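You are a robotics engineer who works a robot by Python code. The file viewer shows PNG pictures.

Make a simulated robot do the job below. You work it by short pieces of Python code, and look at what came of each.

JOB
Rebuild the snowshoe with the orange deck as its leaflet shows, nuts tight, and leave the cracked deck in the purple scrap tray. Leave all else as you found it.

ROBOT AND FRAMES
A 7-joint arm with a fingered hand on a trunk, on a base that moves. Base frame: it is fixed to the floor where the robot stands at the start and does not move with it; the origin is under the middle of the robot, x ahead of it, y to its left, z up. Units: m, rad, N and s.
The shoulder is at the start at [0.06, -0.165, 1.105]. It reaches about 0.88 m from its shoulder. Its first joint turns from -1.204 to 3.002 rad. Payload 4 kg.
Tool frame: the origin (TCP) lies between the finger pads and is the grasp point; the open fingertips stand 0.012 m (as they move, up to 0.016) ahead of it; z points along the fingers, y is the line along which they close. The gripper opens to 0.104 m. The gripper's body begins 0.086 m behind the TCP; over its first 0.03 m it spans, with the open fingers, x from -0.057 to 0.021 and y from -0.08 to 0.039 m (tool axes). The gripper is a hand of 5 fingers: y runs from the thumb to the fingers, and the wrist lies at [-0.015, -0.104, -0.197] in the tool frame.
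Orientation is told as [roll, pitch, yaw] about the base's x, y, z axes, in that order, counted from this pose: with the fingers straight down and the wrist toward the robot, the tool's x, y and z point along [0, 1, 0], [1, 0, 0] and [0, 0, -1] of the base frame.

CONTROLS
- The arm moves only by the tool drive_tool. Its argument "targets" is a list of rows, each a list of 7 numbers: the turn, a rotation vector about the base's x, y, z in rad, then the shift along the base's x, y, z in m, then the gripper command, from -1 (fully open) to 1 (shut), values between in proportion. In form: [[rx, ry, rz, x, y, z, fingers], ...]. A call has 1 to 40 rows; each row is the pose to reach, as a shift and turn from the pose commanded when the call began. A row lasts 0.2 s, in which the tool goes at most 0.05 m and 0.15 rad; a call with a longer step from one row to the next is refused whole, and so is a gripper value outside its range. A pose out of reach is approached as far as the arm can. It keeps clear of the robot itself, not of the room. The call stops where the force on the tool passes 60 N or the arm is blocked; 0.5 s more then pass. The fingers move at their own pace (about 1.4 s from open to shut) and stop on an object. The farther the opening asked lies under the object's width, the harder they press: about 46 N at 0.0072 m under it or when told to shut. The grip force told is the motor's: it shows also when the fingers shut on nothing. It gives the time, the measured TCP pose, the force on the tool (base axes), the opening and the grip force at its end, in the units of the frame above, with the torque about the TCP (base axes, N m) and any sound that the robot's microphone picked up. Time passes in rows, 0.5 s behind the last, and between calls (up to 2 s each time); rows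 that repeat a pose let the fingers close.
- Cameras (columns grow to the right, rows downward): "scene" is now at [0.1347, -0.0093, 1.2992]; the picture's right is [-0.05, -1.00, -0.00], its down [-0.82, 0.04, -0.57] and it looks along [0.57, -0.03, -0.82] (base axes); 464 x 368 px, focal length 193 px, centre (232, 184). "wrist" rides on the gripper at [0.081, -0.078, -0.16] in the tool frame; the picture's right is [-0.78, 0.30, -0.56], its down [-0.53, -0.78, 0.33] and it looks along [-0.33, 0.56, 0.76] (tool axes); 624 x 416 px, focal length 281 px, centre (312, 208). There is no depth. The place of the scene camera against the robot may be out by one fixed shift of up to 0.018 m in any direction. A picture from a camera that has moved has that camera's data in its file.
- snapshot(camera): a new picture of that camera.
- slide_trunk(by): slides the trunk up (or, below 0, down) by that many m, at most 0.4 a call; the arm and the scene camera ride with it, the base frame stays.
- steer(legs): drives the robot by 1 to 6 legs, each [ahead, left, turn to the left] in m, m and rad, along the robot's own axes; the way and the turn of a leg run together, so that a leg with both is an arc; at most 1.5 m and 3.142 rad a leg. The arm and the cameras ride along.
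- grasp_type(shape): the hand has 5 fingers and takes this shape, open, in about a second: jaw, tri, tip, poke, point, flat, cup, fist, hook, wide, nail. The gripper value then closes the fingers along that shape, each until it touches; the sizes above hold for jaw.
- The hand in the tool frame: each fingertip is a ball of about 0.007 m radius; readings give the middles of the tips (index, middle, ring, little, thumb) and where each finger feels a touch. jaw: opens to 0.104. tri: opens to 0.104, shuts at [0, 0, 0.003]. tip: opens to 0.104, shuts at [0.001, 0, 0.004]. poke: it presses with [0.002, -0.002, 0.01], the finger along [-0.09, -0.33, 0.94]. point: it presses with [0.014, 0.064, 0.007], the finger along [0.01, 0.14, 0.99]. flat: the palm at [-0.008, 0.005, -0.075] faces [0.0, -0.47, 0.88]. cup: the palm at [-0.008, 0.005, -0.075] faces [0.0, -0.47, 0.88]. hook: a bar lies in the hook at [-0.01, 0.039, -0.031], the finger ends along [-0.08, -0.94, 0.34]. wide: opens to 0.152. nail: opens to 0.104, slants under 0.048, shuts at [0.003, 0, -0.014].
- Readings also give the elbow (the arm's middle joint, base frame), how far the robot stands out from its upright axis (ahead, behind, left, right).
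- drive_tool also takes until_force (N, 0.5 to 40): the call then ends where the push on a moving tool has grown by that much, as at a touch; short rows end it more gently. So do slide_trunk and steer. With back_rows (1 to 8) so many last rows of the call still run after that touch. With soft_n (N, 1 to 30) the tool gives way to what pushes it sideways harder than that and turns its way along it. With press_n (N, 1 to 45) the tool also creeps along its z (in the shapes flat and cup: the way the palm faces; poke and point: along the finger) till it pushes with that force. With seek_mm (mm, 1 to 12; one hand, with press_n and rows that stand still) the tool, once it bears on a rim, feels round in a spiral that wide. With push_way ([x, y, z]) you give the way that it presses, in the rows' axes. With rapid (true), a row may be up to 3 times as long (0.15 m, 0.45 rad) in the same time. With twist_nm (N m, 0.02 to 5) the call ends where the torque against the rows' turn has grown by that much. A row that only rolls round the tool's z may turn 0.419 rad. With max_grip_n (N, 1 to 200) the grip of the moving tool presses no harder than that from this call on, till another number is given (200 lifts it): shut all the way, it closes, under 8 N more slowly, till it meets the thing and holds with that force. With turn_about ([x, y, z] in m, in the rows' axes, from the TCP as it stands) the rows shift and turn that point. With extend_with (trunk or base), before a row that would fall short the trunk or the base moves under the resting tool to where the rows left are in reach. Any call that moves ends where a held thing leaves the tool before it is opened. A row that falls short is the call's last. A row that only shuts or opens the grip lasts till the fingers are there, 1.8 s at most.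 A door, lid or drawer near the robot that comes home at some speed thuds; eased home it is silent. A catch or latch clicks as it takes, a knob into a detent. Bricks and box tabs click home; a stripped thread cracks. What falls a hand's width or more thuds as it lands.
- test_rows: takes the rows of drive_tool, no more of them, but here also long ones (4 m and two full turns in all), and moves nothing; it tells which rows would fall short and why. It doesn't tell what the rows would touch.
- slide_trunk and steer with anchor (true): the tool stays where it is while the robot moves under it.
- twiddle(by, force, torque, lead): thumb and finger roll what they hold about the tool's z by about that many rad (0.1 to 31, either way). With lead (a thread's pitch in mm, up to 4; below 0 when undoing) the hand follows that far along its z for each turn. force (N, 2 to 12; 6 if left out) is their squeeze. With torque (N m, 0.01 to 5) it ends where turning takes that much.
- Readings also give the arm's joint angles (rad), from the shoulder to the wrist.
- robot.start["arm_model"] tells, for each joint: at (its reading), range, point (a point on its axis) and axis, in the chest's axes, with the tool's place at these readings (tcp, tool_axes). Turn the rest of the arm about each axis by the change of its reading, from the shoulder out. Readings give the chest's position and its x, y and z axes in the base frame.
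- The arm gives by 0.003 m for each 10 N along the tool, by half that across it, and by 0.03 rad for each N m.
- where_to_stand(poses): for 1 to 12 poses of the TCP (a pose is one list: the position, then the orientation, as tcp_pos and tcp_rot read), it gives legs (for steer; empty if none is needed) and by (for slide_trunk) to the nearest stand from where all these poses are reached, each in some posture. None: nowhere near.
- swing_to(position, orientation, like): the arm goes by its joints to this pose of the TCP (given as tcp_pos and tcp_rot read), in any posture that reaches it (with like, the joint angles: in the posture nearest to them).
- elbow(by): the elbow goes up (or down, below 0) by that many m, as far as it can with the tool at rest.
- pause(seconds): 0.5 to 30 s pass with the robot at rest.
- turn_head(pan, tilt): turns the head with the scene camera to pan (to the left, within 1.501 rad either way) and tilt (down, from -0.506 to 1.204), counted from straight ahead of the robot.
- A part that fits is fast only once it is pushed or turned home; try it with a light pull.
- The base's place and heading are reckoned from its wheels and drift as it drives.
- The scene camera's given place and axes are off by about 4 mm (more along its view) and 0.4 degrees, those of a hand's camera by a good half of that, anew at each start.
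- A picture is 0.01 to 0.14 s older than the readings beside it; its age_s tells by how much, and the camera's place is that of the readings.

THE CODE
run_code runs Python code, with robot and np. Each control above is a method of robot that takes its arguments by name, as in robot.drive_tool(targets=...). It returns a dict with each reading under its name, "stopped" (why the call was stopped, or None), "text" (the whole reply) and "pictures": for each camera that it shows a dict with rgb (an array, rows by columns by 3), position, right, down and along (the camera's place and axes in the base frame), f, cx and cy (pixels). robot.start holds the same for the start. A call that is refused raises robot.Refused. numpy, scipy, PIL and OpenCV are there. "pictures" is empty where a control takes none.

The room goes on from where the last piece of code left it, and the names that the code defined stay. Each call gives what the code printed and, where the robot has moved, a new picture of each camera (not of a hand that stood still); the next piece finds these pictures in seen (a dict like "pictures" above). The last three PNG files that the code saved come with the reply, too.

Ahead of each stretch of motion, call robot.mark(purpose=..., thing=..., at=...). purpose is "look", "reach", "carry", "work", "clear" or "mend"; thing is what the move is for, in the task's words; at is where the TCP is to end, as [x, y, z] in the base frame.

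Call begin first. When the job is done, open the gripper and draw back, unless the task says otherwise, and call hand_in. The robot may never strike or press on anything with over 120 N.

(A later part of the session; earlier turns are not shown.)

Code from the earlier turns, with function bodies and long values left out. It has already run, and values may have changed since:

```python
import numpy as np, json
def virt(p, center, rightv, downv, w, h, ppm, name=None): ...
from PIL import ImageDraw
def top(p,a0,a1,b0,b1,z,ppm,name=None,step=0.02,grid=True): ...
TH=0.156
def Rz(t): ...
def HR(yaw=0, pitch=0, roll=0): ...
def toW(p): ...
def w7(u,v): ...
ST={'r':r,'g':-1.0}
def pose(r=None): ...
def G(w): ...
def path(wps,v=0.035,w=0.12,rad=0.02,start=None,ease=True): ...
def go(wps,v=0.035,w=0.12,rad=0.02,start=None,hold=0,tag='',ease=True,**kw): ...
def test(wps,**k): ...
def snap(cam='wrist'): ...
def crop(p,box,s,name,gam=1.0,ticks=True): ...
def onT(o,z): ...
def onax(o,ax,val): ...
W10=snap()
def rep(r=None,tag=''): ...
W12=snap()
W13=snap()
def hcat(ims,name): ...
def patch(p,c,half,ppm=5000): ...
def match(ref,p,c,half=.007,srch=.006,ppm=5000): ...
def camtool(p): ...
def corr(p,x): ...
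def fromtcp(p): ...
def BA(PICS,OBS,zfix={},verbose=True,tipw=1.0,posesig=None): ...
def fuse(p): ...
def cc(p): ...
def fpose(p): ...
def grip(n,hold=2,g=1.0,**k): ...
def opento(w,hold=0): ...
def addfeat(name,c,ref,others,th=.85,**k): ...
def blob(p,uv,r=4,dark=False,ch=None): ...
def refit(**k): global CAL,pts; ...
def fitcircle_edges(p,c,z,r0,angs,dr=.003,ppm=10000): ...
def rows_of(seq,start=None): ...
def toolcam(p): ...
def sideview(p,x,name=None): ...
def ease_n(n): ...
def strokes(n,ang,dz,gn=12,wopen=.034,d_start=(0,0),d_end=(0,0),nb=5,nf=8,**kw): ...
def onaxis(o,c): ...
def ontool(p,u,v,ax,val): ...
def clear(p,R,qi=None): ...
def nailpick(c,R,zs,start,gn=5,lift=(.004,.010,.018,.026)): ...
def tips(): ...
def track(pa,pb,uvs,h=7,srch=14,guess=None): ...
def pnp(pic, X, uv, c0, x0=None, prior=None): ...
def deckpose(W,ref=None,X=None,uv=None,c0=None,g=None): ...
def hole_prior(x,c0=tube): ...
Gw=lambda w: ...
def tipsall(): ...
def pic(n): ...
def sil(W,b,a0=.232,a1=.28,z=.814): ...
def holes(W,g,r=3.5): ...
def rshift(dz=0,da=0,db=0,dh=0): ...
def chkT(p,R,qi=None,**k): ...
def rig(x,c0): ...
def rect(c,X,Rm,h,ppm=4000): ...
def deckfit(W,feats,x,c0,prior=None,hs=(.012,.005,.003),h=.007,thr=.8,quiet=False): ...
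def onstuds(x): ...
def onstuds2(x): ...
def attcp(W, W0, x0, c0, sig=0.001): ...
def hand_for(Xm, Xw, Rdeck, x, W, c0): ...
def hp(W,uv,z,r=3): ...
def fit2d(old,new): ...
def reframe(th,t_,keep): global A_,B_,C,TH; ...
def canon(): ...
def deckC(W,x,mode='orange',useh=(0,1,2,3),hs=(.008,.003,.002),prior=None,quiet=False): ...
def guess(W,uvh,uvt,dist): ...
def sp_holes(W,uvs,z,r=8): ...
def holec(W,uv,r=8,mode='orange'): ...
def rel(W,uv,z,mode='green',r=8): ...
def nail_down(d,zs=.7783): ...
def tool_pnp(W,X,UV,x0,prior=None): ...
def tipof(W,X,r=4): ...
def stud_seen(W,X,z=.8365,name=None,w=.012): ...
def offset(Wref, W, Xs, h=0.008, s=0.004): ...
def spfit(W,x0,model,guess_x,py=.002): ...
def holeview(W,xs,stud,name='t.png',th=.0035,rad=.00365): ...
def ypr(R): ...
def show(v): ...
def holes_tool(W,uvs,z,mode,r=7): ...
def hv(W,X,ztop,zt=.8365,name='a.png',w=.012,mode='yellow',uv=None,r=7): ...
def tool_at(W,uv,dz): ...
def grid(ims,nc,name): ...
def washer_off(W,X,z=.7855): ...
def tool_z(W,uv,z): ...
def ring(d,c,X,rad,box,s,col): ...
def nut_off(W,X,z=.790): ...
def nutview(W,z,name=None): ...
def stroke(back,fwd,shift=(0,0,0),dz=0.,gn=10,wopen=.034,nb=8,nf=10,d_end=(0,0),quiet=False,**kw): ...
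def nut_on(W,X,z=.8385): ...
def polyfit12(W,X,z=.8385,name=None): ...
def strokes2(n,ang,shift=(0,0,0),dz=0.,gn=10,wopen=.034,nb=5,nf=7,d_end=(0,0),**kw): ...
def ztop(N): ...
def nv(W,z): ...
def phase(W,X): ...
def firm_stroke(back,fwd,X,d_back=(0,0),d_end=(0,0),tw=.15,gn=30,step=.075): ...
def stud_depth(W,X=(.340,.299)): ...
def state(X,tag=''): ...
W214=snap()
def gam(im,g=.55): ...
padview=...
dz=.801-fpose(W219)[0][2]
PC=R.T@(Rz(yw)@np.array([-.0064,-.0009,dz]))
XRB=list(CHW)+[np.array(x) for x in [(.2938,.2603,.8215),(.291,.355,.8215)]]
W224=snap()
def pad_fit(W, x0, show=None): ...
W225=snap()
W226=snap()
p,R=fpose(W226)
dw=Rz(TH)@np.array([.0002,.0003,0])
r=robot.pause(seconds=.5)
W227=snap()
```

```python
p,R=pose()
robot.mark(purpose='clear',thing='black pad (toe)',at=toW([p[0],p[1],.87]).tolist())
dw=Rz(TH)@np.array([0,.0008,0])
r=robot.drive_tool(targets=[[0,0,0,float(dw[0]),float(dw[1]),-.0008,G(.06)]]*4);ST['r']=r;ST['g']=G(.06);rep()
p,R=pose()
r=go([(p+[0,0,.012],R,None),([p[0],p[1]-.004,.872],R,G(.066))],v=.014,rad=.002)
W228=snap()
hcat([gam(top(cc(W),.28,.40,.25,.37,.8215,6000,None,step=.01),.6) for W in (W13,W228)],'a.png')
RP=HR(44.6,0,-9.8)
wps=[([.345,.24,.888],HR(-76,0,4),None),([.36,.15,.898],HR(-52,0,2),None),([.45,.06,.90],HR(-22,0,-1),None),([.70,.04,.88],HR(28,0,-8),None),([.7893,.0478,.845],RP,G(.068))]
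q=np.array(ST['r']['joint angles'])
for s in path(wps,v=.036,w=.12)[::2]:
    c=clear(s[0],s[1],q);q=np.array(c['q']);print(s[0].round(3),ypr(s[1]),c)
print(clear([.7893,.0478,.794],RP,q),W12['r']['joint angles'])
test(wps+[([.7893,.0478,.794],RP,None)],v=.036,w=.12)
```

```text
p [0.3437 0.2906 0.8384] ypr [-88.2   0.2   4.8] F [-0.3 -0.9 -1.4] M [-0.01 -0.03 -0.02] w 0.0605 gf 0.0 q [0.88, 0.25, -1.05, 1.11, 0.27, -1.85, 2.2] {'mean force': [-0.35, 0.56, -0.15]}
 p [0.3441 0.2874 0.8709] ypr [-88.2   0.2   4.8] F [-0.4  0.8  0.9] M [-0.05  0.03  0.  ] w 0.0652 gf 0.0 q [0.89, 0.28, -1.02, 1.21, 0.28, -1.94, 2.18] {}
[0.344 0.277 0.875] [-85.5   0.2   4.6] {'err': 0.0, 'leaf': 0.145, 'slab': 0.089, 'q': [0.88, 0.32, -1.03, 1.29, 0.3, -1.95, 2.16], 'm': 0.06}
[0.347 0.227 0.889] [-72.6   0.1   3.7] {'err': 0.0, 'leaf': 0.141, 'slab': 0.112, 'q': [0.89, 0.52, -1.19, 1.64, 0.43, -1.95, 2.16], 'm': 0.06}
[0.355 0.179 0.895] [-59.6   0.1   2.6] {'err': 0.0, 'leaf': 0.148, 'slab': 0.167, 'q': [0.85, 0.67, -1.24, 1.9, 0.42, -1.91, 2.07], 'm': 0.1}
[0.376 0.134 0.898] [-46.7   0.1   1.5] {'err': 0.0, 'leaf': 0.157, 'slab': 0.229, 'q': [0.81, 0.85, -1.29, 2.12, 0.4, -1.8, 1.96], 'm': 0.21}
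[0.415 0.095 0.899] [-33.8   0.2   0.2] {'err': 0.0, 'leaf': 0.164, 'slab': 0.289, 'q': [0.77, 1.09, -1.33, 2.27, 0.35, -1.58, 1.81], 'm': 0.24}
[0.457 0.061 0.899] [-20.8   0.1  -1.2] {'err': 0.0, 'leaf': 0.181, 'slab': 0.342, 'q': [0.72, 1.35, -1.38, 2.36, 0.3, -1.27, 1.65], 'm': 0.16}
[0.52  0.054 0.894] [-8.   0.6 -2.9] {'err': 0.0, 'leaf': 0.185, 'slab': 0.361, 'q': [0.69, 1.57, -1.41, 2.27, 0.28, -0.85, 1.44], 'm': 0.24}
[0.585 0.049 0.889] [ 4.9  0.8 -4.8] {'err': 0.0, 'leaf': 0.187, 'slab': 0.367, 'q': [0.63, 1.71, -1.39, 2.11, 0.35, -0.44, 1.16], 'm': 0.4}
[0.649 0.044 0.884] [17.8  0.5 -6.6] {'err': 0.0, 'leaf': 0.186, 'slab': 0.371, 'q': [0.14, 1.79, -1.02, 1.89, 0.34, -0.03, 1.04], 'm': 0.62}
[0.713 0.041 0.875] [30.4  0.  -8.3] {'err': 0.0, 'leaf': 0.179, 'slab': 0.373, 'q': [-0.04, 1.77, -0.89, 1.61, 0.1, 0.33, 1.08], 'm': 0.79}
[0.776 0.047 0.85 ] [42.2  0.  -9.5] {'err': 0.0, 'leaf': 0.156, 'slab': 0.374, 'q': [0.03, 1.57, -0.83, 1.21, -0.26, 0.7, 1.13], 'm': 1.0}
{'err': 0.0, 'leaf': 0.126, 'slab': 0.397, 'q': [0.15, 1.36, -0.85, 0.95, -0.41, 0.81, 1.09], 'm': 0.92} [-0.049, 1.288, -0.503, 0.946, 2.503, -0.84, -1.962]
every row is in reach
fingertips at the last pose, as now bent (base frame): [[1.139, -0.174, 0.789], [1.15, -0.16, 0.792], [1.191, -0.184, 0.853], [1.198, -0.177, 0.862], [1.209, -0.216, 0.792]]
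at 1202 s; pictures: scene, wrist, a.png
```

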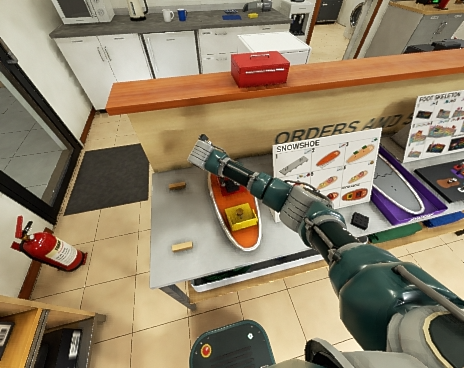

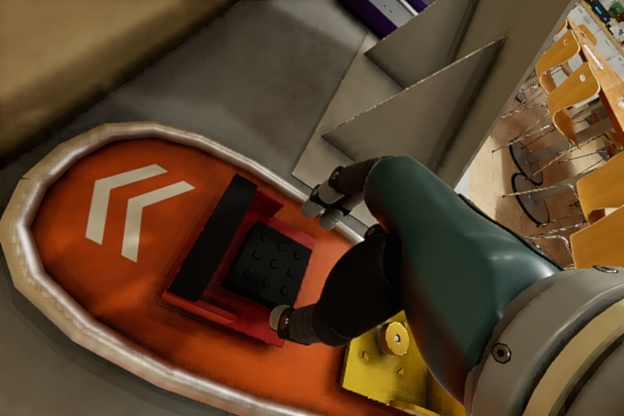

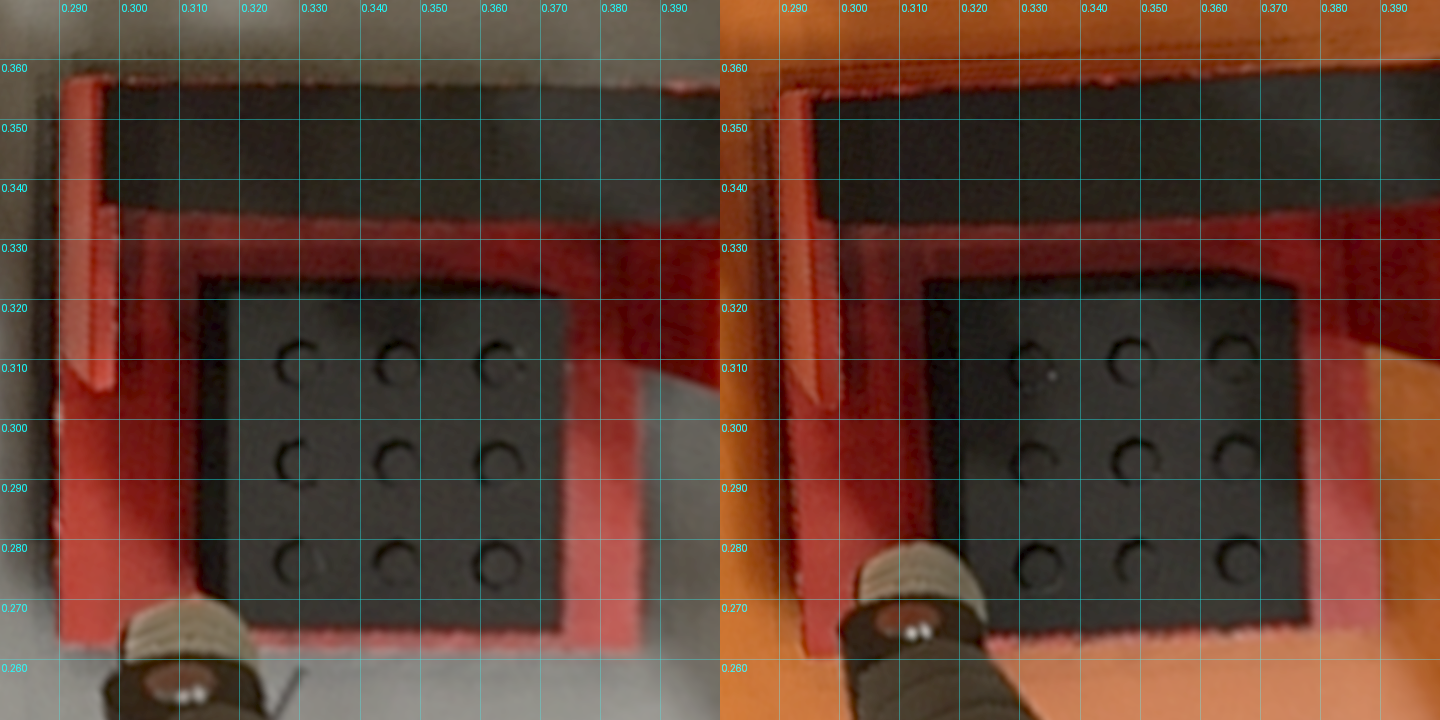

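```python
RP=HR(-45,0,-9.5);cP=np.array([.784,.041]);t=cP+np.array([.707,-.707])*.0085
wps=[([.345,.24,.888],HR(-76,0,4),None),([.36,.15,.898],HR(-54,0,2),None),([.45,.06,.898],HR(-45,0,-1),None),([.72,.035,.875],HR(-45,0,-8),None),([*t,.845],RP,G(.068))]
q=np.array(ST['r']['joint angles'])
for s in path(wps,v=.036,w=.12)[::2]:
    c=clear(s[0],s[1],q);q=np.array(c['q']);print(s[0].round(3),ypr(s[1]),c)
print(clear([*t,.794],RP,q))
test(wps+[([*t,.794],RP,None)],v=.036,w=.12)
print('back')
for s in path([([.74,.03,.875],HR(-42,0,-9.5),None),([.56,.035,.895],HR(-10,0,-9.5),None),([.42,.06,.905],HR(40,0,-9.5),None),([.345,.15,.90],HR(85,0,-9.5),None),([.337,.179,.88],HR(90,0,-9.5),None)],v=.035,w=.12,start=(np.r_[t,.83],RP))[::2]:
    c=clear(s[0],s[1],q);q=np.array(c['q']);print(s[0].round(3),ypr(s[1]),c)
print(clear([.337,.179,.836],HR(90,0,-9.5),q),clear([.337,.179,.836],HR(90,0,-12),q),W10['r']['joint angles'])
```

```text
[0.344 0.277 0.875] [-85.5   0.2   4.6] {'err': 0.0, 'leaf': 0.145, 'slab': 0.089, 'q': [0.88, 0.33, -1.03, 1.29, 0.3, -1.95, 2.16], 'm': 0.06}
[0.348 0.225 0.89 ] [-72.2   0.1   3.7] {'err': 0.0, 'leaf': 0.141, 'slab': 0.115, 'q': [0.89, 0.53, -1.2, 1.65, 0.43, -1.95, 2.16], 'm': 0.06}
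[0.357 0.17  0.896] [-59.    0.1   2.4] {'err': 0.0, 'leaf': 0.151, 'slab': 0.175, 'q': [0.85, 0.69, -1.25, 1.93, 0.43, -1.91, 2.08], 'm': 0.1}
[0.391 0.119 0.898] [-50.9   0.1   1. ] {'err': 0.0, 'leaf': 0.158, 'slab': 0.234, 'q': [0.8, 0.89, -1.29, 2.15, 0.41, -1.84, 2.02], 'm': 0.17}
[0.44  0.071 0.898] [-46.    0.   -0.7] {'err': 0.0, 'leaf': 0.171, 'slab': 0.288, 'q': [0.74, 1.12, -1.32, 2.3, 0.38, -1.7, 1.98], 'm': 0.21}
[0.505 0.055 0.893] [-45.    0.   -2.4] {'err': 0.0, 'leaf': 0.156, 'slab': 0.303, 'q': [0.71, 1.33, -1.33, 2.3, 0.39, -1.5, 1.93], 'm': 0.22}
[0.574 0.049 0.887] [-45.    0.   -4.2] {'err': 0.0, 'leaf': 0.135, 'slab': 0.309, 'q': [0.69, 1.49, -1.35, 2.22, 0.41, -1.29, 1.85], 'm': 0.3}
[0.643 0.042 0.882] [-45.   0.  -6.] {'err': 0.0, 'leaf': 0.132, 'slab': 0.314, 'q': [0.67, 1.59, -1.37, 2.1, 0.44, -1.09, 1.77], 'm': 0.42}
[0.712 0.036 0.875] [-45.    0.   -7.8] {'err': 0.0, 'leaf': 0.13, 'slab': 0.32, 'q': [0.66, 1.65, -1.38, 1.94, 0.49, -0.91, 1.67], 'm': 0.57}
[0.777 0.035 0.851] [-45.    0.   -9.2] {'err': 0.0, 'leaf': 0.115, 'slab': 0.328, 'q': [0.63, 1.62, -1.4, 1.72, 0.52, -0.74, 1.58], 'm': 0.8}
{'err': 0.0, 'leaf': 0.086, 'slab': 0.356, 'q': [0.57, 1.5, -1.44, 1.54, 0.43, -0.66, 1.67], 'm': 0.97}
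every row is in reach
fingertips at the last pose, as now bent (base frame): [[1.196, -0.168, 0.789], [1.21, -0.178, 0.792], [1.187, -0.22, 0.853], [1.194, -0.226, 0.862], [1.155, -0.238, 0.792]]
back
[0.78  0.034 0.839] [-44.4   0.   -9.5] {'err': 0.0, 'leaf': 0.111, 'slab': 0.335, 'q': [0.62, 1.6, -1.41, 1.69, 0.49, -0.72, 1.6], 'm': 0.83}
[0.726 0.03  0.876] [-39.6   0.   -9.5] {'err': 0.0, 'leaf': 0.141, 'slab': 0.335, 'q': [0.64, 1.68, -1.39, 1.92, 0.47, -0.82, 1.59], 'm': 0.6}
[0.659 0.032 0.884] [-27.7   0.   -9.5] {'err': 0.0, 'leaf': 0.167, 'slab': 0.358, 'q': [0.64, 1.69, -1.39, 2.09, 0.35, -0.85, 1.56], 'm': 0.43}
[0.593 0.034 0.891] [-15.8   0.   -9.5] {'err': 0.0, 'leaf': 0.192, 'slab': 0.375, 'q': [0.63, 1.66, -1.39, 2.22, 0.27, -0.88, 1.48], 'm': 0.29}
[0.541 0.038 0.896] [-3.2 -0.  -9.5] {'err': 0.0, 'leaf': 0.198, 'slab': 0.373, 'q': [0.63, 1.62, -1.38, 2.3, 0.24, -0.86, 1.34], 'm': 0.22}
[0.504 0.045 0.899] [10.   0.  -9.5] {'err': 0.0, 'leaf': 0.195, 'slab': 0.367, 'q': [0.64, 1.59, -1.36, 2.31, 0.27, -0.77, 1.14], 'm': 0.2}
[0.467 0.052 0.902] [23.2 -0.  -9.5] {'err': 0.0, 'leaf': 0.188, 'slab': 0.358, 'q': [0.66, 1.55, -1.35, 2.32, 0.37, -0.69, 0.88], 'm': 0.2}
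[0.43  0.058 0.904] [36.5  0.  -9.5] {'err': 0.0, 'leaf': 0.177, 'slab': 0.346, 'q': [0.71, 1.48, -1.35, 2.31, 0.54, -0.63, 0.58], 'm': 0.21}
[0.404 0.079 0.904] [49.7  0.  -9.5] {'err': 0.0, 'leaf': 0.15, 'slab': 0.319, 'q': [0.81, 1.4, -1.37, 2.22, 0.84, -0.58, 0.15], 'm': 0.29}
[0.382 0.106 0.902] [62.9  0.  -9.5] {'err': 0.0, 'leaf': 0.119, 'slab': 0.285, 'q': [0.89, 1.29, -1.39, 2.1, 1.2, -0.6, -0.32], 'm': 0.42}
[0.36  0.132 0.901] [76.1  0.  -9.5] {'err': 0.0, 'leaf': 0.092, 'slab': 0.24, 'q': [0.94, 1.17, -1.36, 1.95, 1.49, -0.7, -0.74], 'm': 0.56}
[0.34  0.168 0.888] [88.1 -0.  -9.5] {'err': 0.0, 'leaf': 0.063, 'slab': 0.193, 'q': [0.96, 1.01, -1.32, 1.74, 1.68, -0.83, -1.09], 'm': 0.77}
{'err': 0.0, 'leaf': 0.028, 'slab': 0.21, 'q': [0.89, 0.92, -1.33, 1.59, 1.72, -0.8, -1.24], 'm': 0.93} {'err': 0.0, 'leaf': 0.034, 'slab': 0.216, 'q': [0.88, 0.93, -1.34, 1.62, 1.69, -0.76, -1.24], 'm': 0.89} [0.48, 0.74, -0.7, 1.585, 1.379, -1.117, -1.243]
at 1202 s; pictures: scene, wrist
```

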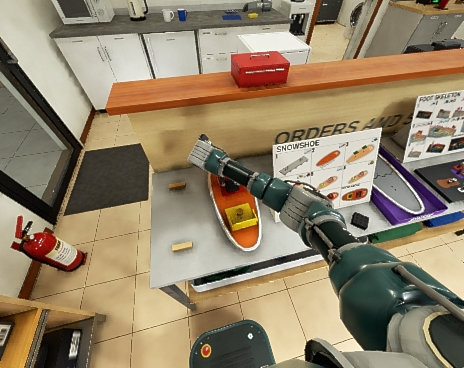

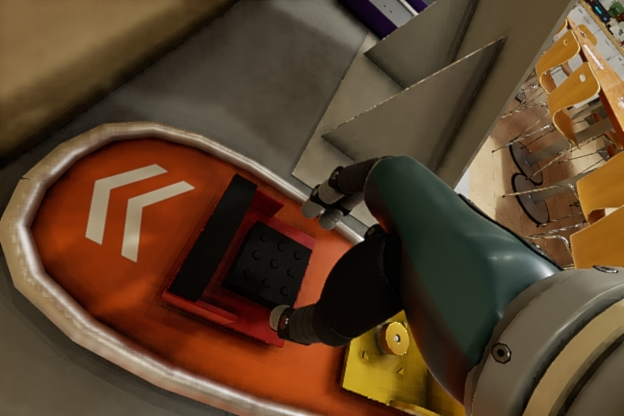

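```python
import inspect
print(wps)
print(pose(), ST['g'], ST['cmd'])
```

```text
[([0.345, 0.24, 0.888], array([[-2.41332586e-01,  9.70295726e-01, -1.68756184e-02],
       [ 9.67932135e-01,  2.41921896e-01,  6.76844084e-02],
       [ 6.97564737e-02, -1.54890487e-17, -9.97564050e-01]]), None), ([0.36, 0.15, 0.898], array([[-5.87427189e-01,  8.09016994e-01, -2.05134095e-02],
       [ 8.08524163e-01,  5.87785252e-01,  2.82342859e-02],
       [ 3.48994967e-02, -7.74924496e-18, -9.99390827e-01]]), None), ([0.45, 0.06, 0.898], array([[-7.06999085e-01,  7.07106781e-01,  1.23407149e-02],
       [ 7.06999085e-01,  7.07106781e-01, -1.23407149e-02],
       [-1.74524064e-02,  3.87521269e-18, -9.99847695e-01]]), None), ([0.72, 0.035, 0.875], array([[-7.00225267e-01,  7.07106781e-01,  9.84102434e-02],
       [ 7.00225267e-01,  7.07106781e-01, -9.84102434e-02],
       [-1.39173101e-01,  3.09026362e-17, -9.90268069e-01]]), None), ([np.float64(0.7900095), np.float64(0.0349905), 0.845], array([[-6.97409237e-01,  7.07106781e-01,  1.16706281e-01],
       [ 6.97409237e-01,  7.07106781e-01, -1.16706281e-01],
       [-1.65047606e-01,  3.66479304e-17, -9.86285602e-01]]), -0.30769230769230793)]
(array([0.34410027, 0.28735326, 0.8709    ]), array([[-0.03151167,  0.99950246,  0.00135895],
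       [ 0.99597576,  0.0312863 ,  0.08398488],
       [ 0.08390058,  0.00399999, -0.9964661 ]])) -0.2692307692307694 (array([0.34366453, 0.28664873, 0.872     ]), array([[-0.03151167,  0.99950246,  0.00135895],
       [ 0.99597576,  0.0312863 ,  0.08398488],
       [ 0.08390058,  0.00399999, -0.9964661 ]]))
at 1202 s; pictures: none, as the robot has not moved
```

```python
S=snap('scene');W=snap('wrist')
crop(S,(0,0,464,368),3,'s.png',gam=.8)
crop(W,(0,0,624,416),2.5,'w.png',gam=.8)
top(S,.70,.90,-0.02,.14,.801,5000,'t.png')
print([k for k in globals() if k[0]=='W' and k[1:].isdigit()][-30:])
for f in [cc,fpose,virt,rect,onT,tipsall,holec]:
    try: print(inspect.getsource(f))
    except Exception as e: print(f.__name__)
print(PC)
```

```text
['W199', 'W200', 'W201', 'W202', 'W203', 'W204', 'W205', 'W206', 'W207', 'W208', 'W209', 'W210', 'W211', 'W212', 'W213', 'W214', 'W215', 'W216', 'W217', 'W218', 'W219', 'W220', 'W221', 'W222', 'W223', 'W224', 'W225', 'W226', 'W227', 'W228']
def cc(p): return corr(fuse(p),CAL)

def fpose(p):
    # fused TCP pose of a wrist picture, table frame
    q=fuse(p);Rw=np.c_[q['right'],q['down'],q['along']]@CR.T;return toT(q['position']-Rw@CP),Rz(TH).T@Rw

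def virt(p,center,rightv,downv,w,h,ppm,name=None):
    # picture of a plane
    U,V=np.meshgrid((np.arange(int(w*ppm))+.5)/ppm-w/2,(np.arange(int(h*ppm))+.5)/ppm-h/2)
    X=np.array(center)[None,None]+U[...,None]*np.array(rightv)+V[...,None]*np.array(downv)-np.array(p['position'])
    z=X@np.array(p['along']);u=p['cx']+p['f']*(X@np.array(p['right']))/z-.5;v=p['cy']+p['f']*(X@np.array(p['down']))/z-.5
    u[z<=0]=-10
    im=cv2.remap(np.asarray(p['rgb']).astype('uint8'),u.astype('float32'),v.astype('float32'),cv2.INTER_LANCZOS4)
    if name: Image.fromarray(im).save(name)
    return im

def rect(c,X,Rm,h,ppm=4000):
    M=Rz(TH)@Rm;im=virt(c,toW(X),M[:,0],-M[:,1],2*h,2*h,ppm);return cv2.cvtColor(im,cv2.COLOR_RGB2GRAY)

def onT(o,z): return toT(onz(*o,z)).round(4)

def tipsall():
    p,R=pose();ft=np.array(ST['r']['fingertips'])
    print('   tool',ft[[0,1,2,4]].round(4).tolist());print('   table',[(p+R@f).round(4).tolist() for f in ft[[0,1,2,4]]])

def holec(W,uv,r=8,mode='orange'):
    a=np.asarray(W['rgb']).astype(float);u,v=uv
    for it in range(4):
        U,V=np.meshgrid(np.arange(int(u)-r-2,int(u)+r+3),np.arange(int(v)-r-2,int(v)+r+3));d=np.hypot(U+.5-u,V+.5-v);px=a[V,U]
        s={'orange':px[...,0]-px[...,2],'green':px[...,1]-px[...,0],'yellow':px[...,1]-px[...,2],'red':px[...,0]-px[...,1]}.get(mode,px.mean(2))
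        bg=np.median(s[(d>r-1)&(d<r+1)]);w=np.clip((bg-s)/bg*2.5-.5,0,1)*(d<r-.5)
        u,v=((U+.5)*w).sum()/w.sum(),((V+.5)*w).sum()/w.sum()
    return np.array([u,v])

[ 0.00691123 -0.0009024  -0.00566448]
at 1202 s; pictures: s.png, w.png, t.png
```

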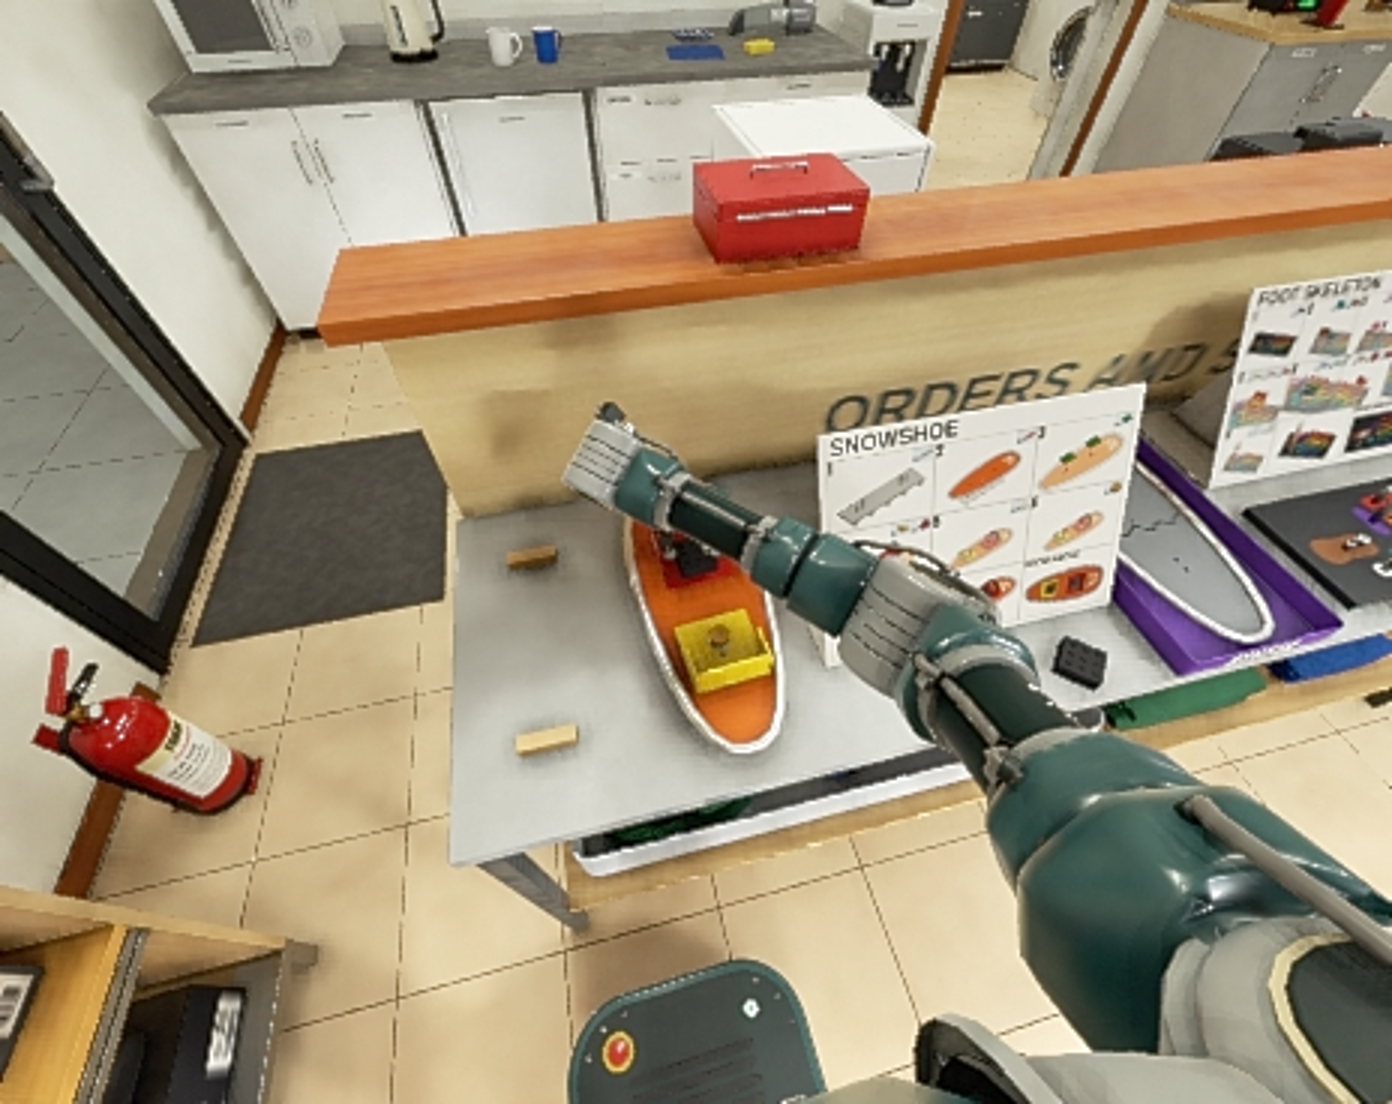

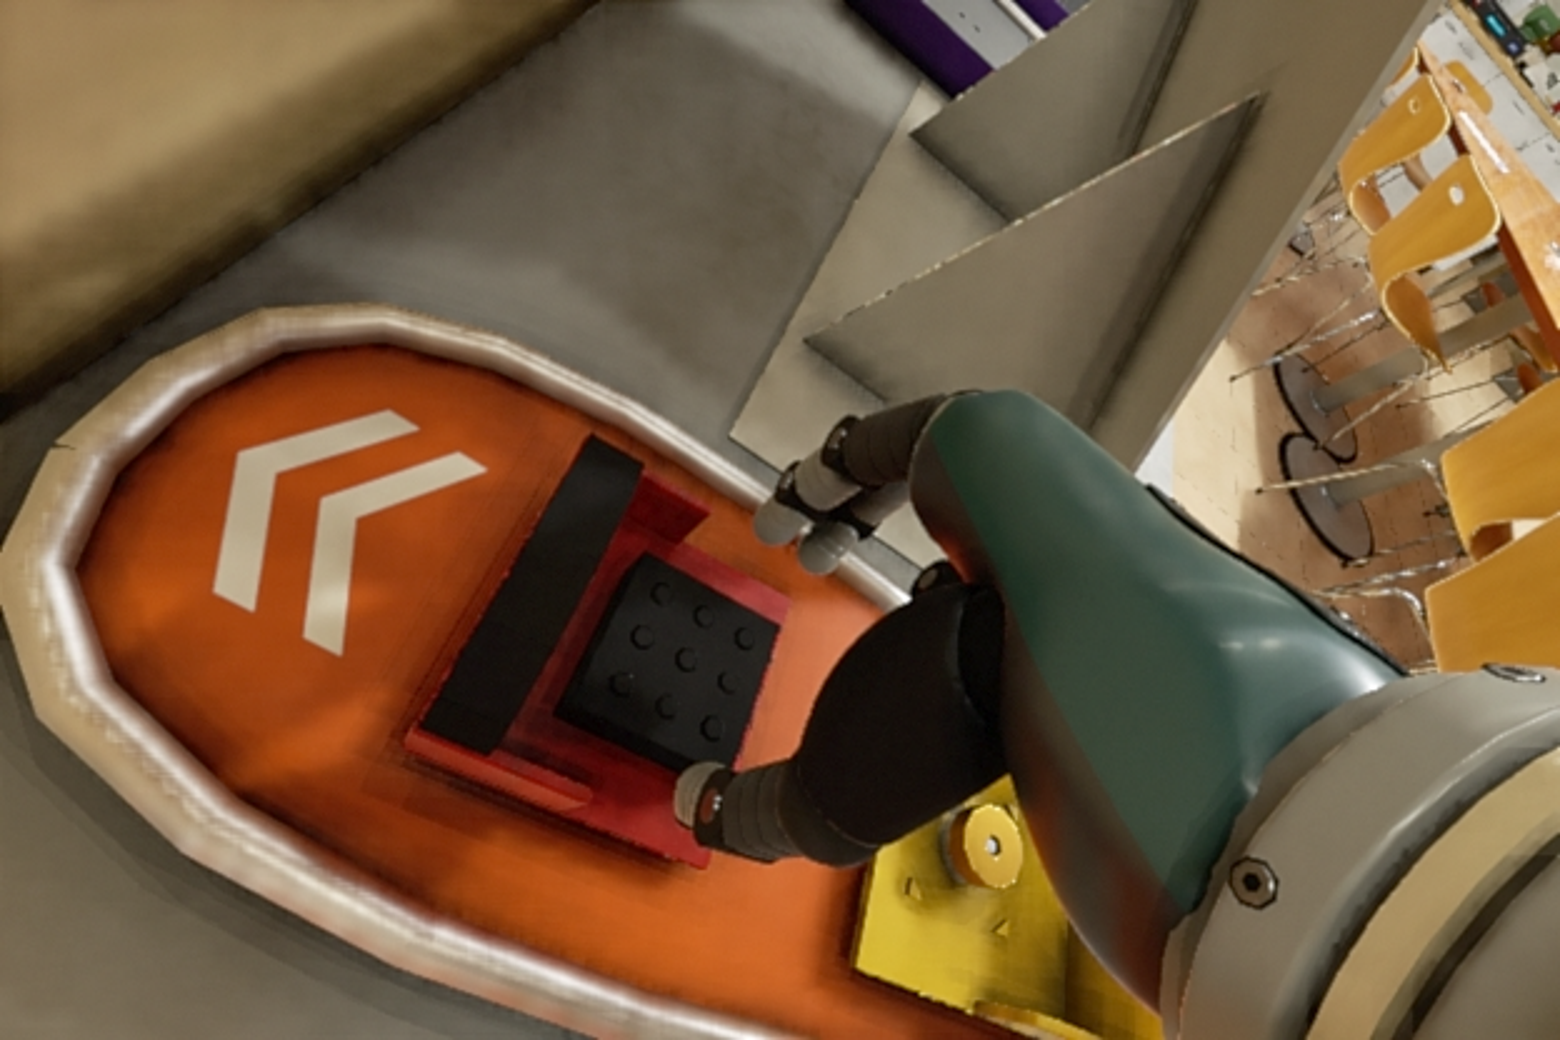

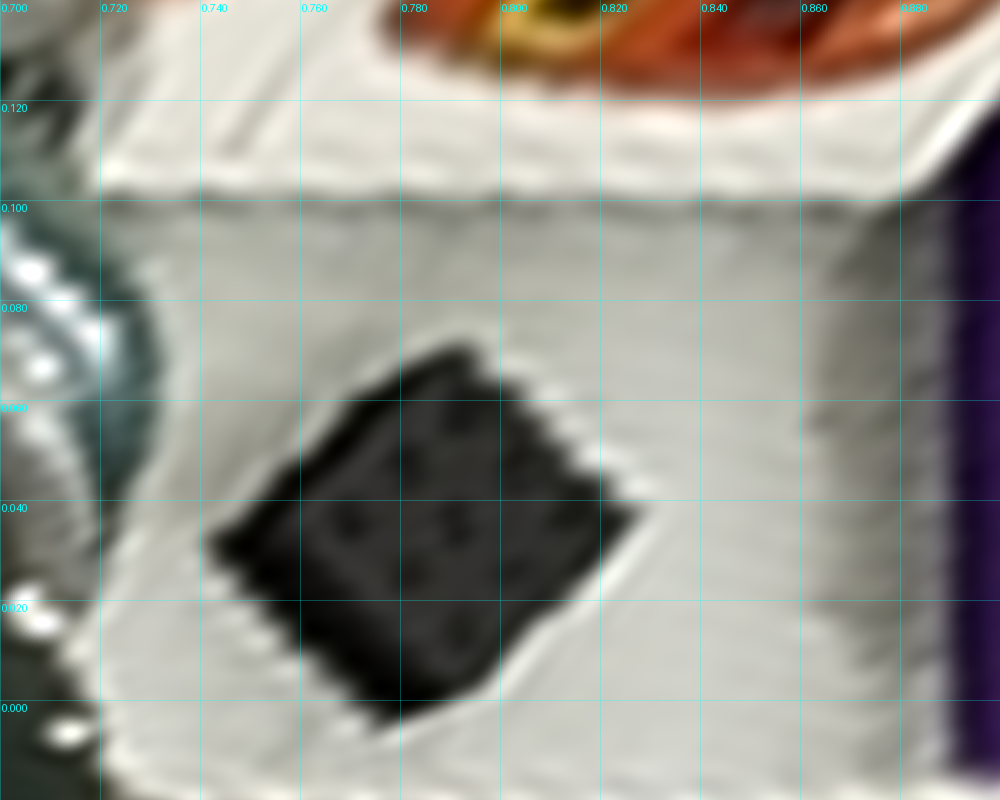

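```python
seq=path(wps,v=.036,w=.12)
q=None
for p,R,g in seq[::2]:
    c=clear(p,R,q);q=np.array(c['q']);print(p.round(3),c)
```

```text
[0.344 0.277 0.875] {'err': 0.0, 'leaf': 0.145, 'slab': 0.089, 'q': [0.88, 0.33, -1.03, 1.29, 0.3, -1.95, 2.16], 'm': 0.06}
[0.348 0.225 0.89 ] {'err': 0.0, 'leaf': 0.141, 'slab': 0.115, 'q': [0.89, 0.53, -1.2, 1.65, 0.43, -1.95, 2.16], 'm': 0.06}
[0.357 0.17  0.896] {'err': 0.0, 'leaf': 0.151, 'slab': 0.175, 'q': [0.85, 0.69, -1.25, 1.93, 0.43, -1.91, 2.08], 'm': 0.1}
[0.391 0.119 0.898] {'err': 0.0, 'leaf': 0.158, 'slab': 0.234, 'q': [0.8, 0.89, -1.29, 2.15, 0.41, -1.84, 2.02], 'm': 0.17}
[0.44  0.071 0.898] {'err': 0.0, 'leaf': 0.171, 'slab': 0.288, 'q': [0.74, 1.12, -1.32, 2.3, 0.38, -1.7, 1.98], 'm': 0.21}
[0.505 0.055 0.893] {'err': 0.0, 'leaf': 0.156, 'slab': 0.303, 'q': [0.71, 1.33, -1.33, 2.3, 0.39, -1.5, 1.93], 'm': 0.22}
[0.574 0.049 0.887] {'err': 0.0, 'leaf': 0.135, 'slab': 0.309, 'q': [0.69, 1.49, -1.35, 2.22, 0.41, -1.29, 1.85], 'm': 0.3}
[0.643 0.042 0.882] {'err': 0.0, 'leaf': 0.132, 'slab': 0.314, 'q': [0.67, 1.59, -1.37, 2.1, 0.44, -1.09, 1.77], 'm': 0.42}
[0.712 0.036 0.875] {'err': 0.0, 'leaf': 0.13, 'slab': 0.32, 'q': [0.66, 1.65, -1.38, 1.94, 0.49, -0.91, 1.67], 'm': 0.57}
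[0.777 0.035 0.851] {'err': 0.0, 'leaf': 0.115, 'slab': 0.328, 'q': [0.63, 1.62, -1.4, 1.72, 0.52, -0.74, 1.58], 'm': 0.8}
at 1202 s; pictures: none, as the robot has not moved
```

```python
robot.mark(purpose='reach',thing='heel pad',at=toW(np.array([t[0],t[1],0.7945])).tolist())
r=go(wps,v=.036,w=.12)
r=go([([t[0],t[1],0.828],RP,None)],v=.008,start=ST['cmd'],hold=1)
W229=snap()
p,R=fpose(W229);print(p,ypr(R))
padview(W229,0.801-p[2]).save('a.png')
crop(W229,(0,0,624,416),2.5,'w.png',gam=.8)
tipsall()
```

```text
p [0.7873 0.0324 0.8435] ypr [-45.    0.1  -9.3] F [-0.  -0.2  0.3] M [-0.01  0.02 -0.08] w 0.0668 gf 0.1 q [0.38, 1.62, -1.18, 1.7, 0.51, -0.73, 1.61] {}
 p [0.7886 0.0358 0.8276] ypr [-44.9   0.2  -9.4] F [ 0.7  0.3 -0.7] M [0.01 0.05 0.  ] w 0.067 gf 0.0 q [0.37, 1.58, -1.18, 1.66, 0.47, -0.72, 1.63] {}
[0.78874025 0.03432043 0.82733471] [-44.9   0.2  -9.3]
   tool [[0.0086, 0.0411, 0.0039], [-0.0099, 0.042, 0.0034], [-0.0248, -0.0076, -0.0549], [-0.0001, -0.0425, 0.0027]]
   table [[0.8121, 0.0704, 0.8225], [0.8256, 0.0582, 0.826], [0.7941, 0.0193, 0.8858], [0.759, 0.0053, 0.8248]]
at 1207 s; pictures: scene, wrist, a.png, w.png
```

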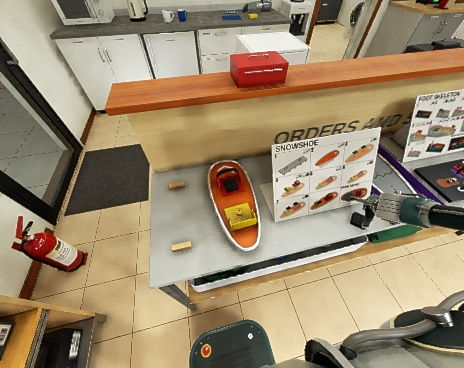

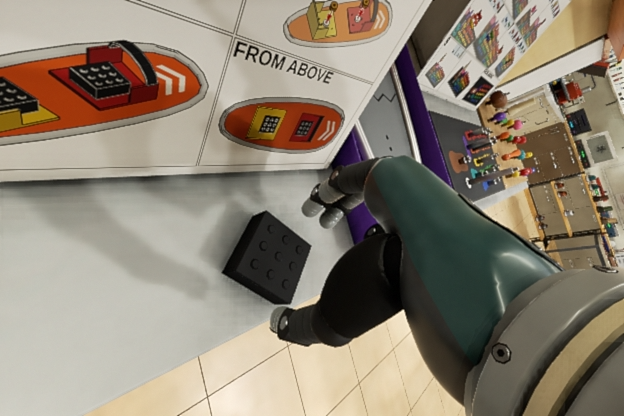

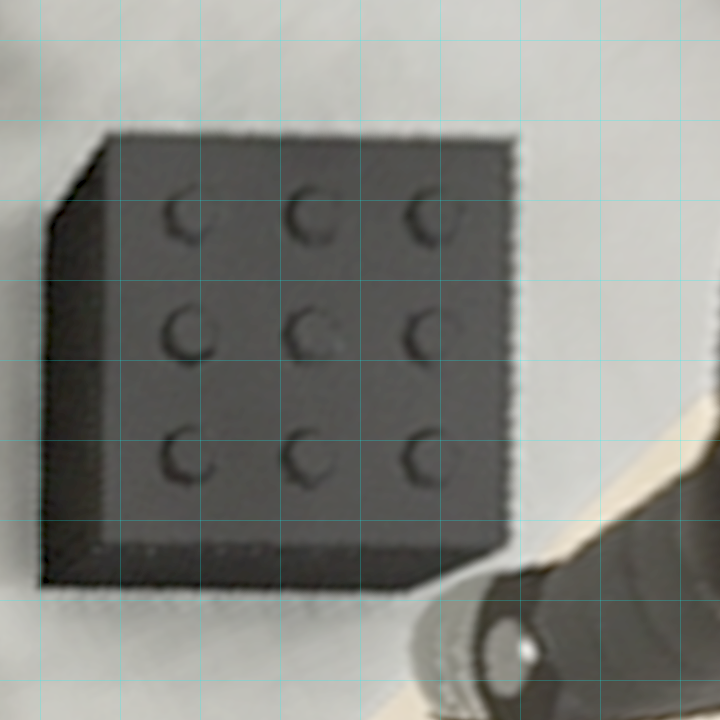

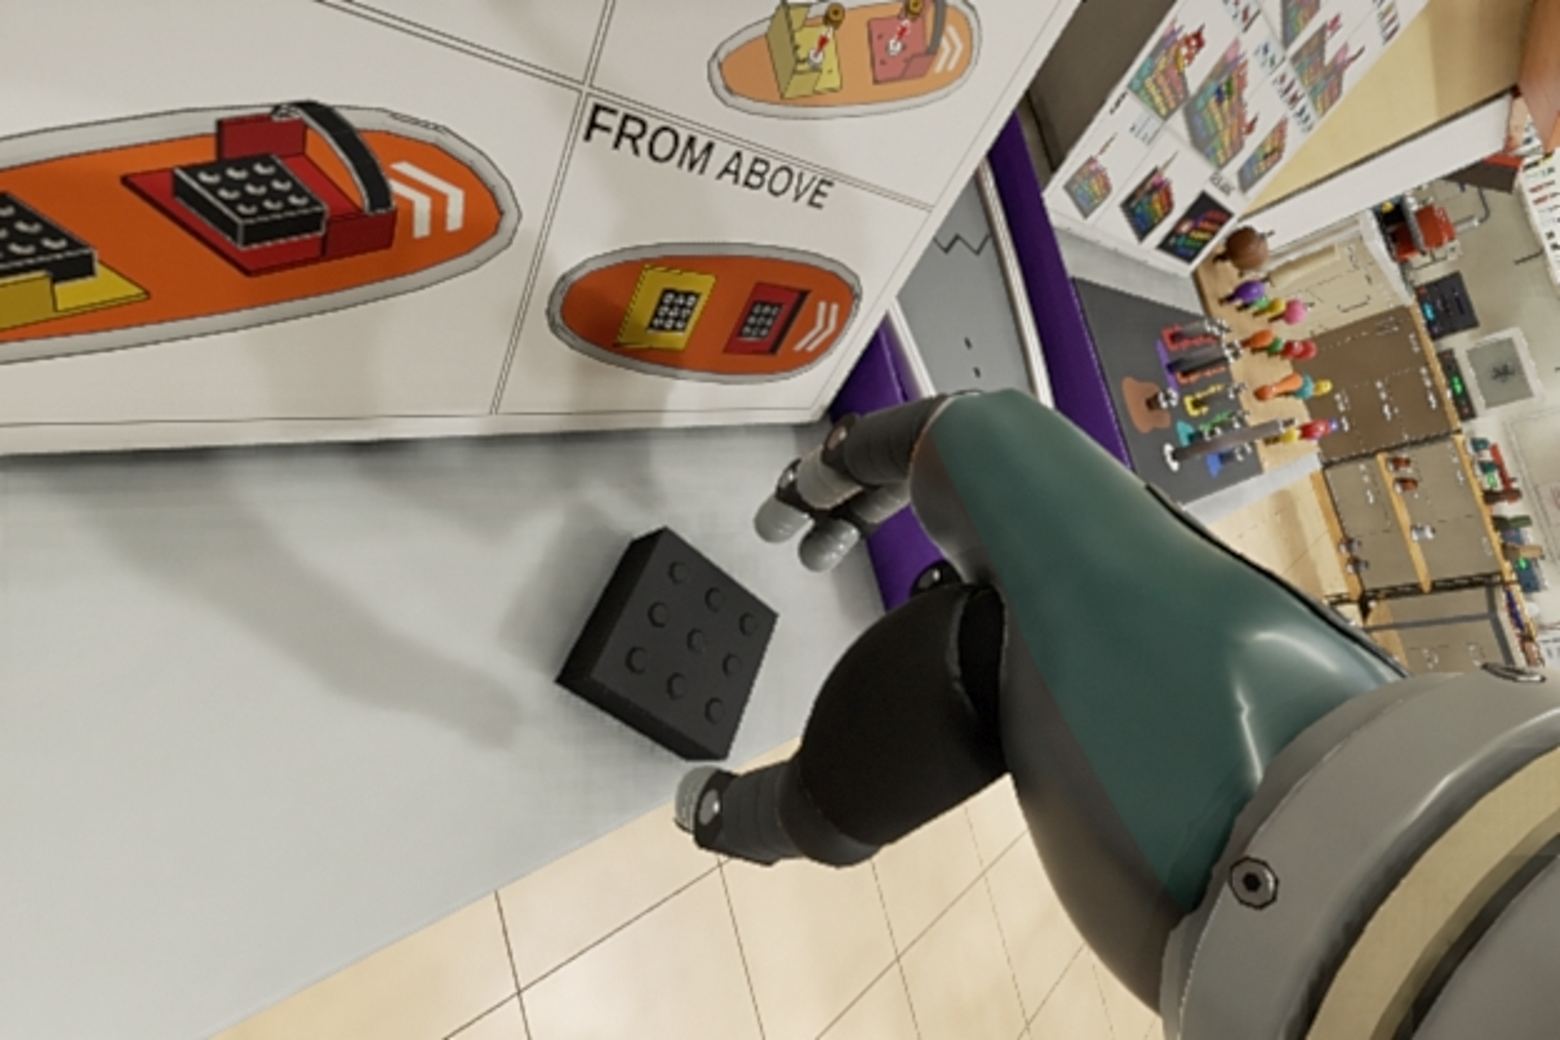

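```python
RP2=HR(-45.5,0,-9.5)
t2=np.array([t[0]+.0033,t[1]+.0011])
r=go([([t2[0],t2[1],0.815],RP2,None),([t2[0],t2[1],0.7950],RP2,G(.064))],v=.006,rad=.004,start=ST['cmd'],hold=1,until_force=5)
W230=snap()
p,R=fpose(W230);print(p,ypr(R))
padview(W230,0.801-p[2]).save('a.png')
tipsall()
```

```text
p [0.7919 0.0367 0.7954] ypr [-45.5   0.1  -9.4] F [ 0.6  0.  -0.1] M [-0.   -0.01 -0.02] w 0.0646 gf 0.0 q [0.35, 1.5, -1.19, 1.57, 0.43, -0.7, 1.66] {}
[0.79181957 0.03569838 0.79484228] [-45.5   0.1  -9.4]
   tool [[0.009, 0.0385, 0.0033], [-0.0089, 0.0394, 0.0043], [-0.0248, -0.0076, -0.0549], [0.0002, -0.0396, 0.0032]]
   table [[0.8135, 0.0696, 0.7907], [0.8267, 0.0576, 0.7927], [0.7973, 0.0203, 0.8536], [0.7639, 0.0087, 0.7922]]
at 1209 s; pictures: scene, wrist, a.png
```

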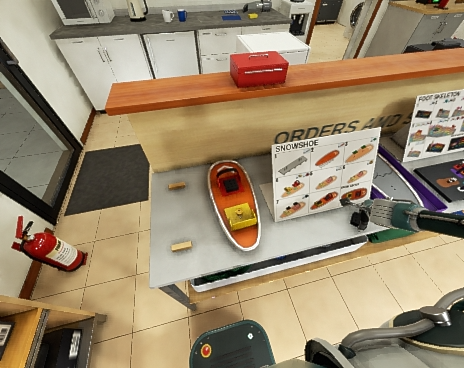

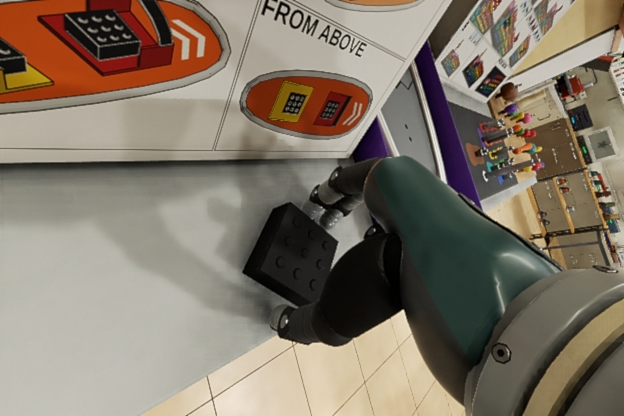

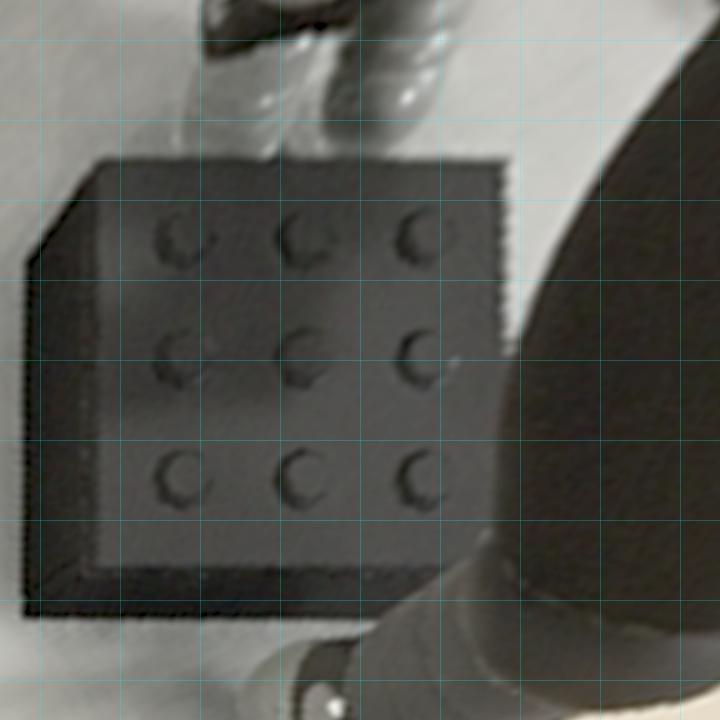

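```python
r=grip(25,hold=3)
W231=snap()
p,R=fpose(W231);print(p,ypr(R))
padview(W231,0.801-p[2]).save('a.png')
tipsall()
print(r['text'])
```

```text
grip p [0.7917 0.0369 0.7954] ypr [-45.5   0.1  -9.4] F [-0.9  0.4 -0.1] M [-0.03 -0.01  0.01] w 0.0415 gf 25.1 q [0.35, 1.5, -1.19, 1.57, 0.43, -0.7, 1.66] {'mean force': [0.07, 0.05, 0.21], 'touch': [[0.008, 0.0245, 0.0046], [-0.0093, 0.0248, 0.0051], None, None, [0.0001, -0.0272, 0.0031]]}
[0.79165665 0.03593933 0.79479607] [-45.5   0.1  -9.4]
   tool [[0.0079, 0.0293, 0.0045], [-0.0089, 0.0286, 0.0039], [-0.0245, -0.0065, -0.0636], [-0.0004, -0.0318, 0.003]]
   table [[0.8077, 0.0625, 0.7897], [0.8187, 0.0503, 0.793], [0.7967, 0.0225, 0.8621], [0.7697, 0.014, 0.7925]]
time_s: 1211.3
tcp_pos: [1.1818, -0.2025, 0.7954]
tcp_rot: [-0.164, -0.001, 0.919]
ft_force: [-1.0, 0.3, -0.1]
mean force: [0.07, 0.05, 0.21]
moment: [-0.03, -0.01, 0.01]
width: 0.0415
grip_force: 25.1
shape: tri
fingertips: [[0.0079, 0.0293, 0.0045], [-0.0089, 0.0286, 0.0039], [-0.0245, -0.0065, -0.0636], [-0.0362, -0.0075, -0.0682], [-0.0004, -0.0318, 0.003]]
touch: [[0.008, 0.0245, 0.0046], [-0.0093, 0.0248, 0.0051], -, -, [0.0001, -0.0272, 0.0031]]
joint angles: [0.351, 1.497, -1.189, 1.571, 0.426, -0.698, 1.658]
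elbow: [1.1341, -0.4899, 1.233]
joints allow a turn about the tool's z of: [2.618, -0.524]
trunk travel left (down, up): [-0.766, 0.144]
robot x, y, heading: [0.6487, -0.64, 1.714]
stands out: [0.412, 0.24, 0.24, 0.646]
chest position: [0.6532, -0.6411, 1.2709]
chest axes: [[-0.1432, 0.9897, -0.0011], [-0.9897, -0.1432, 0.0044], [0.0042, 0.0017, 1.0]]
head pan, tilt: [-0.248, 0.901]
at 1211 s; pictures: scene, wrist, a.png
```

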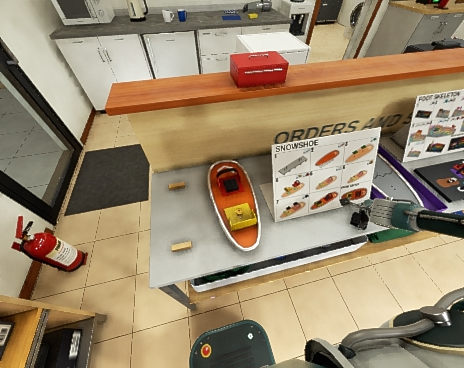

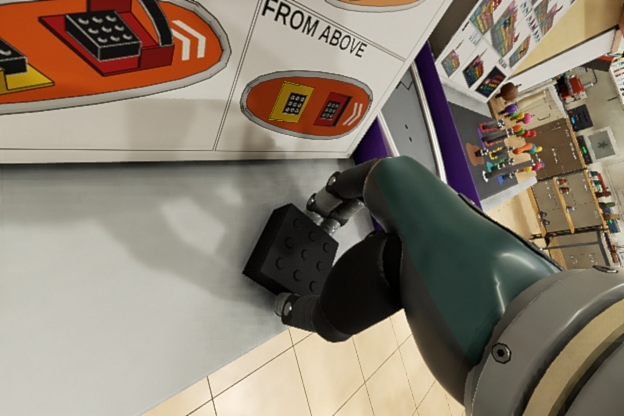

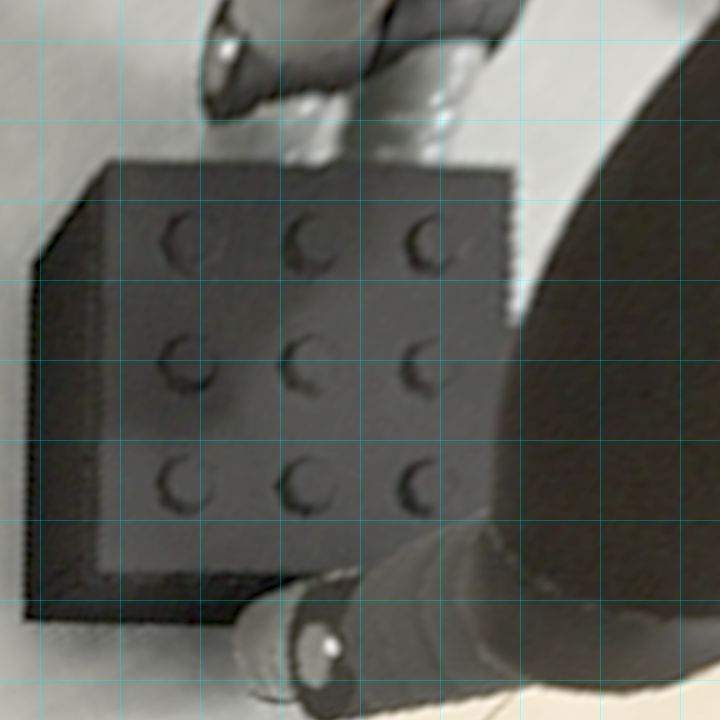

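```python
ims=[]
for n in [195,205,210,212,214,215,216,217,218,228]:
    W=globals()['W%d'%n];p,R=fpose(W);print(n,p.round(4),np.round(ypr(R),1))
for n in [195,214,216,217,218,228]:
    W=globals()['W%d'%n]
    im=top(cc(W),.277,.397,.105,.225,.8215,5000,step=.01);ImageDraw.Draw(im).text((10,20),str(n),fill=(255,255,255));ims.append(im)
grid(ims,3,'a.png')
```

```text
195 [0.3348 0.1711 0.8716] [-41.2  -0.2  -0.5]
205 [0.3382 0.2993 0.8405] [-113.8    0.2   -0.2]
210 [0.3415 0.2993 0.8375] [-50.    0.4  -0.3]
212 [0.3421 0.3014 0.8381] [-62.3   0.1   0.2]
214 [0.3409 0.297  0.8673] [-98.8  -0.1   0.4]
215 [0.3361 0.1695 0.8487] [15.   0.3  0.3]
216 [0.3373 0.1682 0.8496] [14.5  0.4 -0.2]
217 [0.3364 0.1704 0.8685] [0.9 0.2 0.1]
218 [0.7008 0.0504 0.8271] [-44.8  -0.2   4.9]
228 [0.3434 0.2868 0.8708] [-88.2   0.2   4.8]
at 1211 s; pictures: a.png
```

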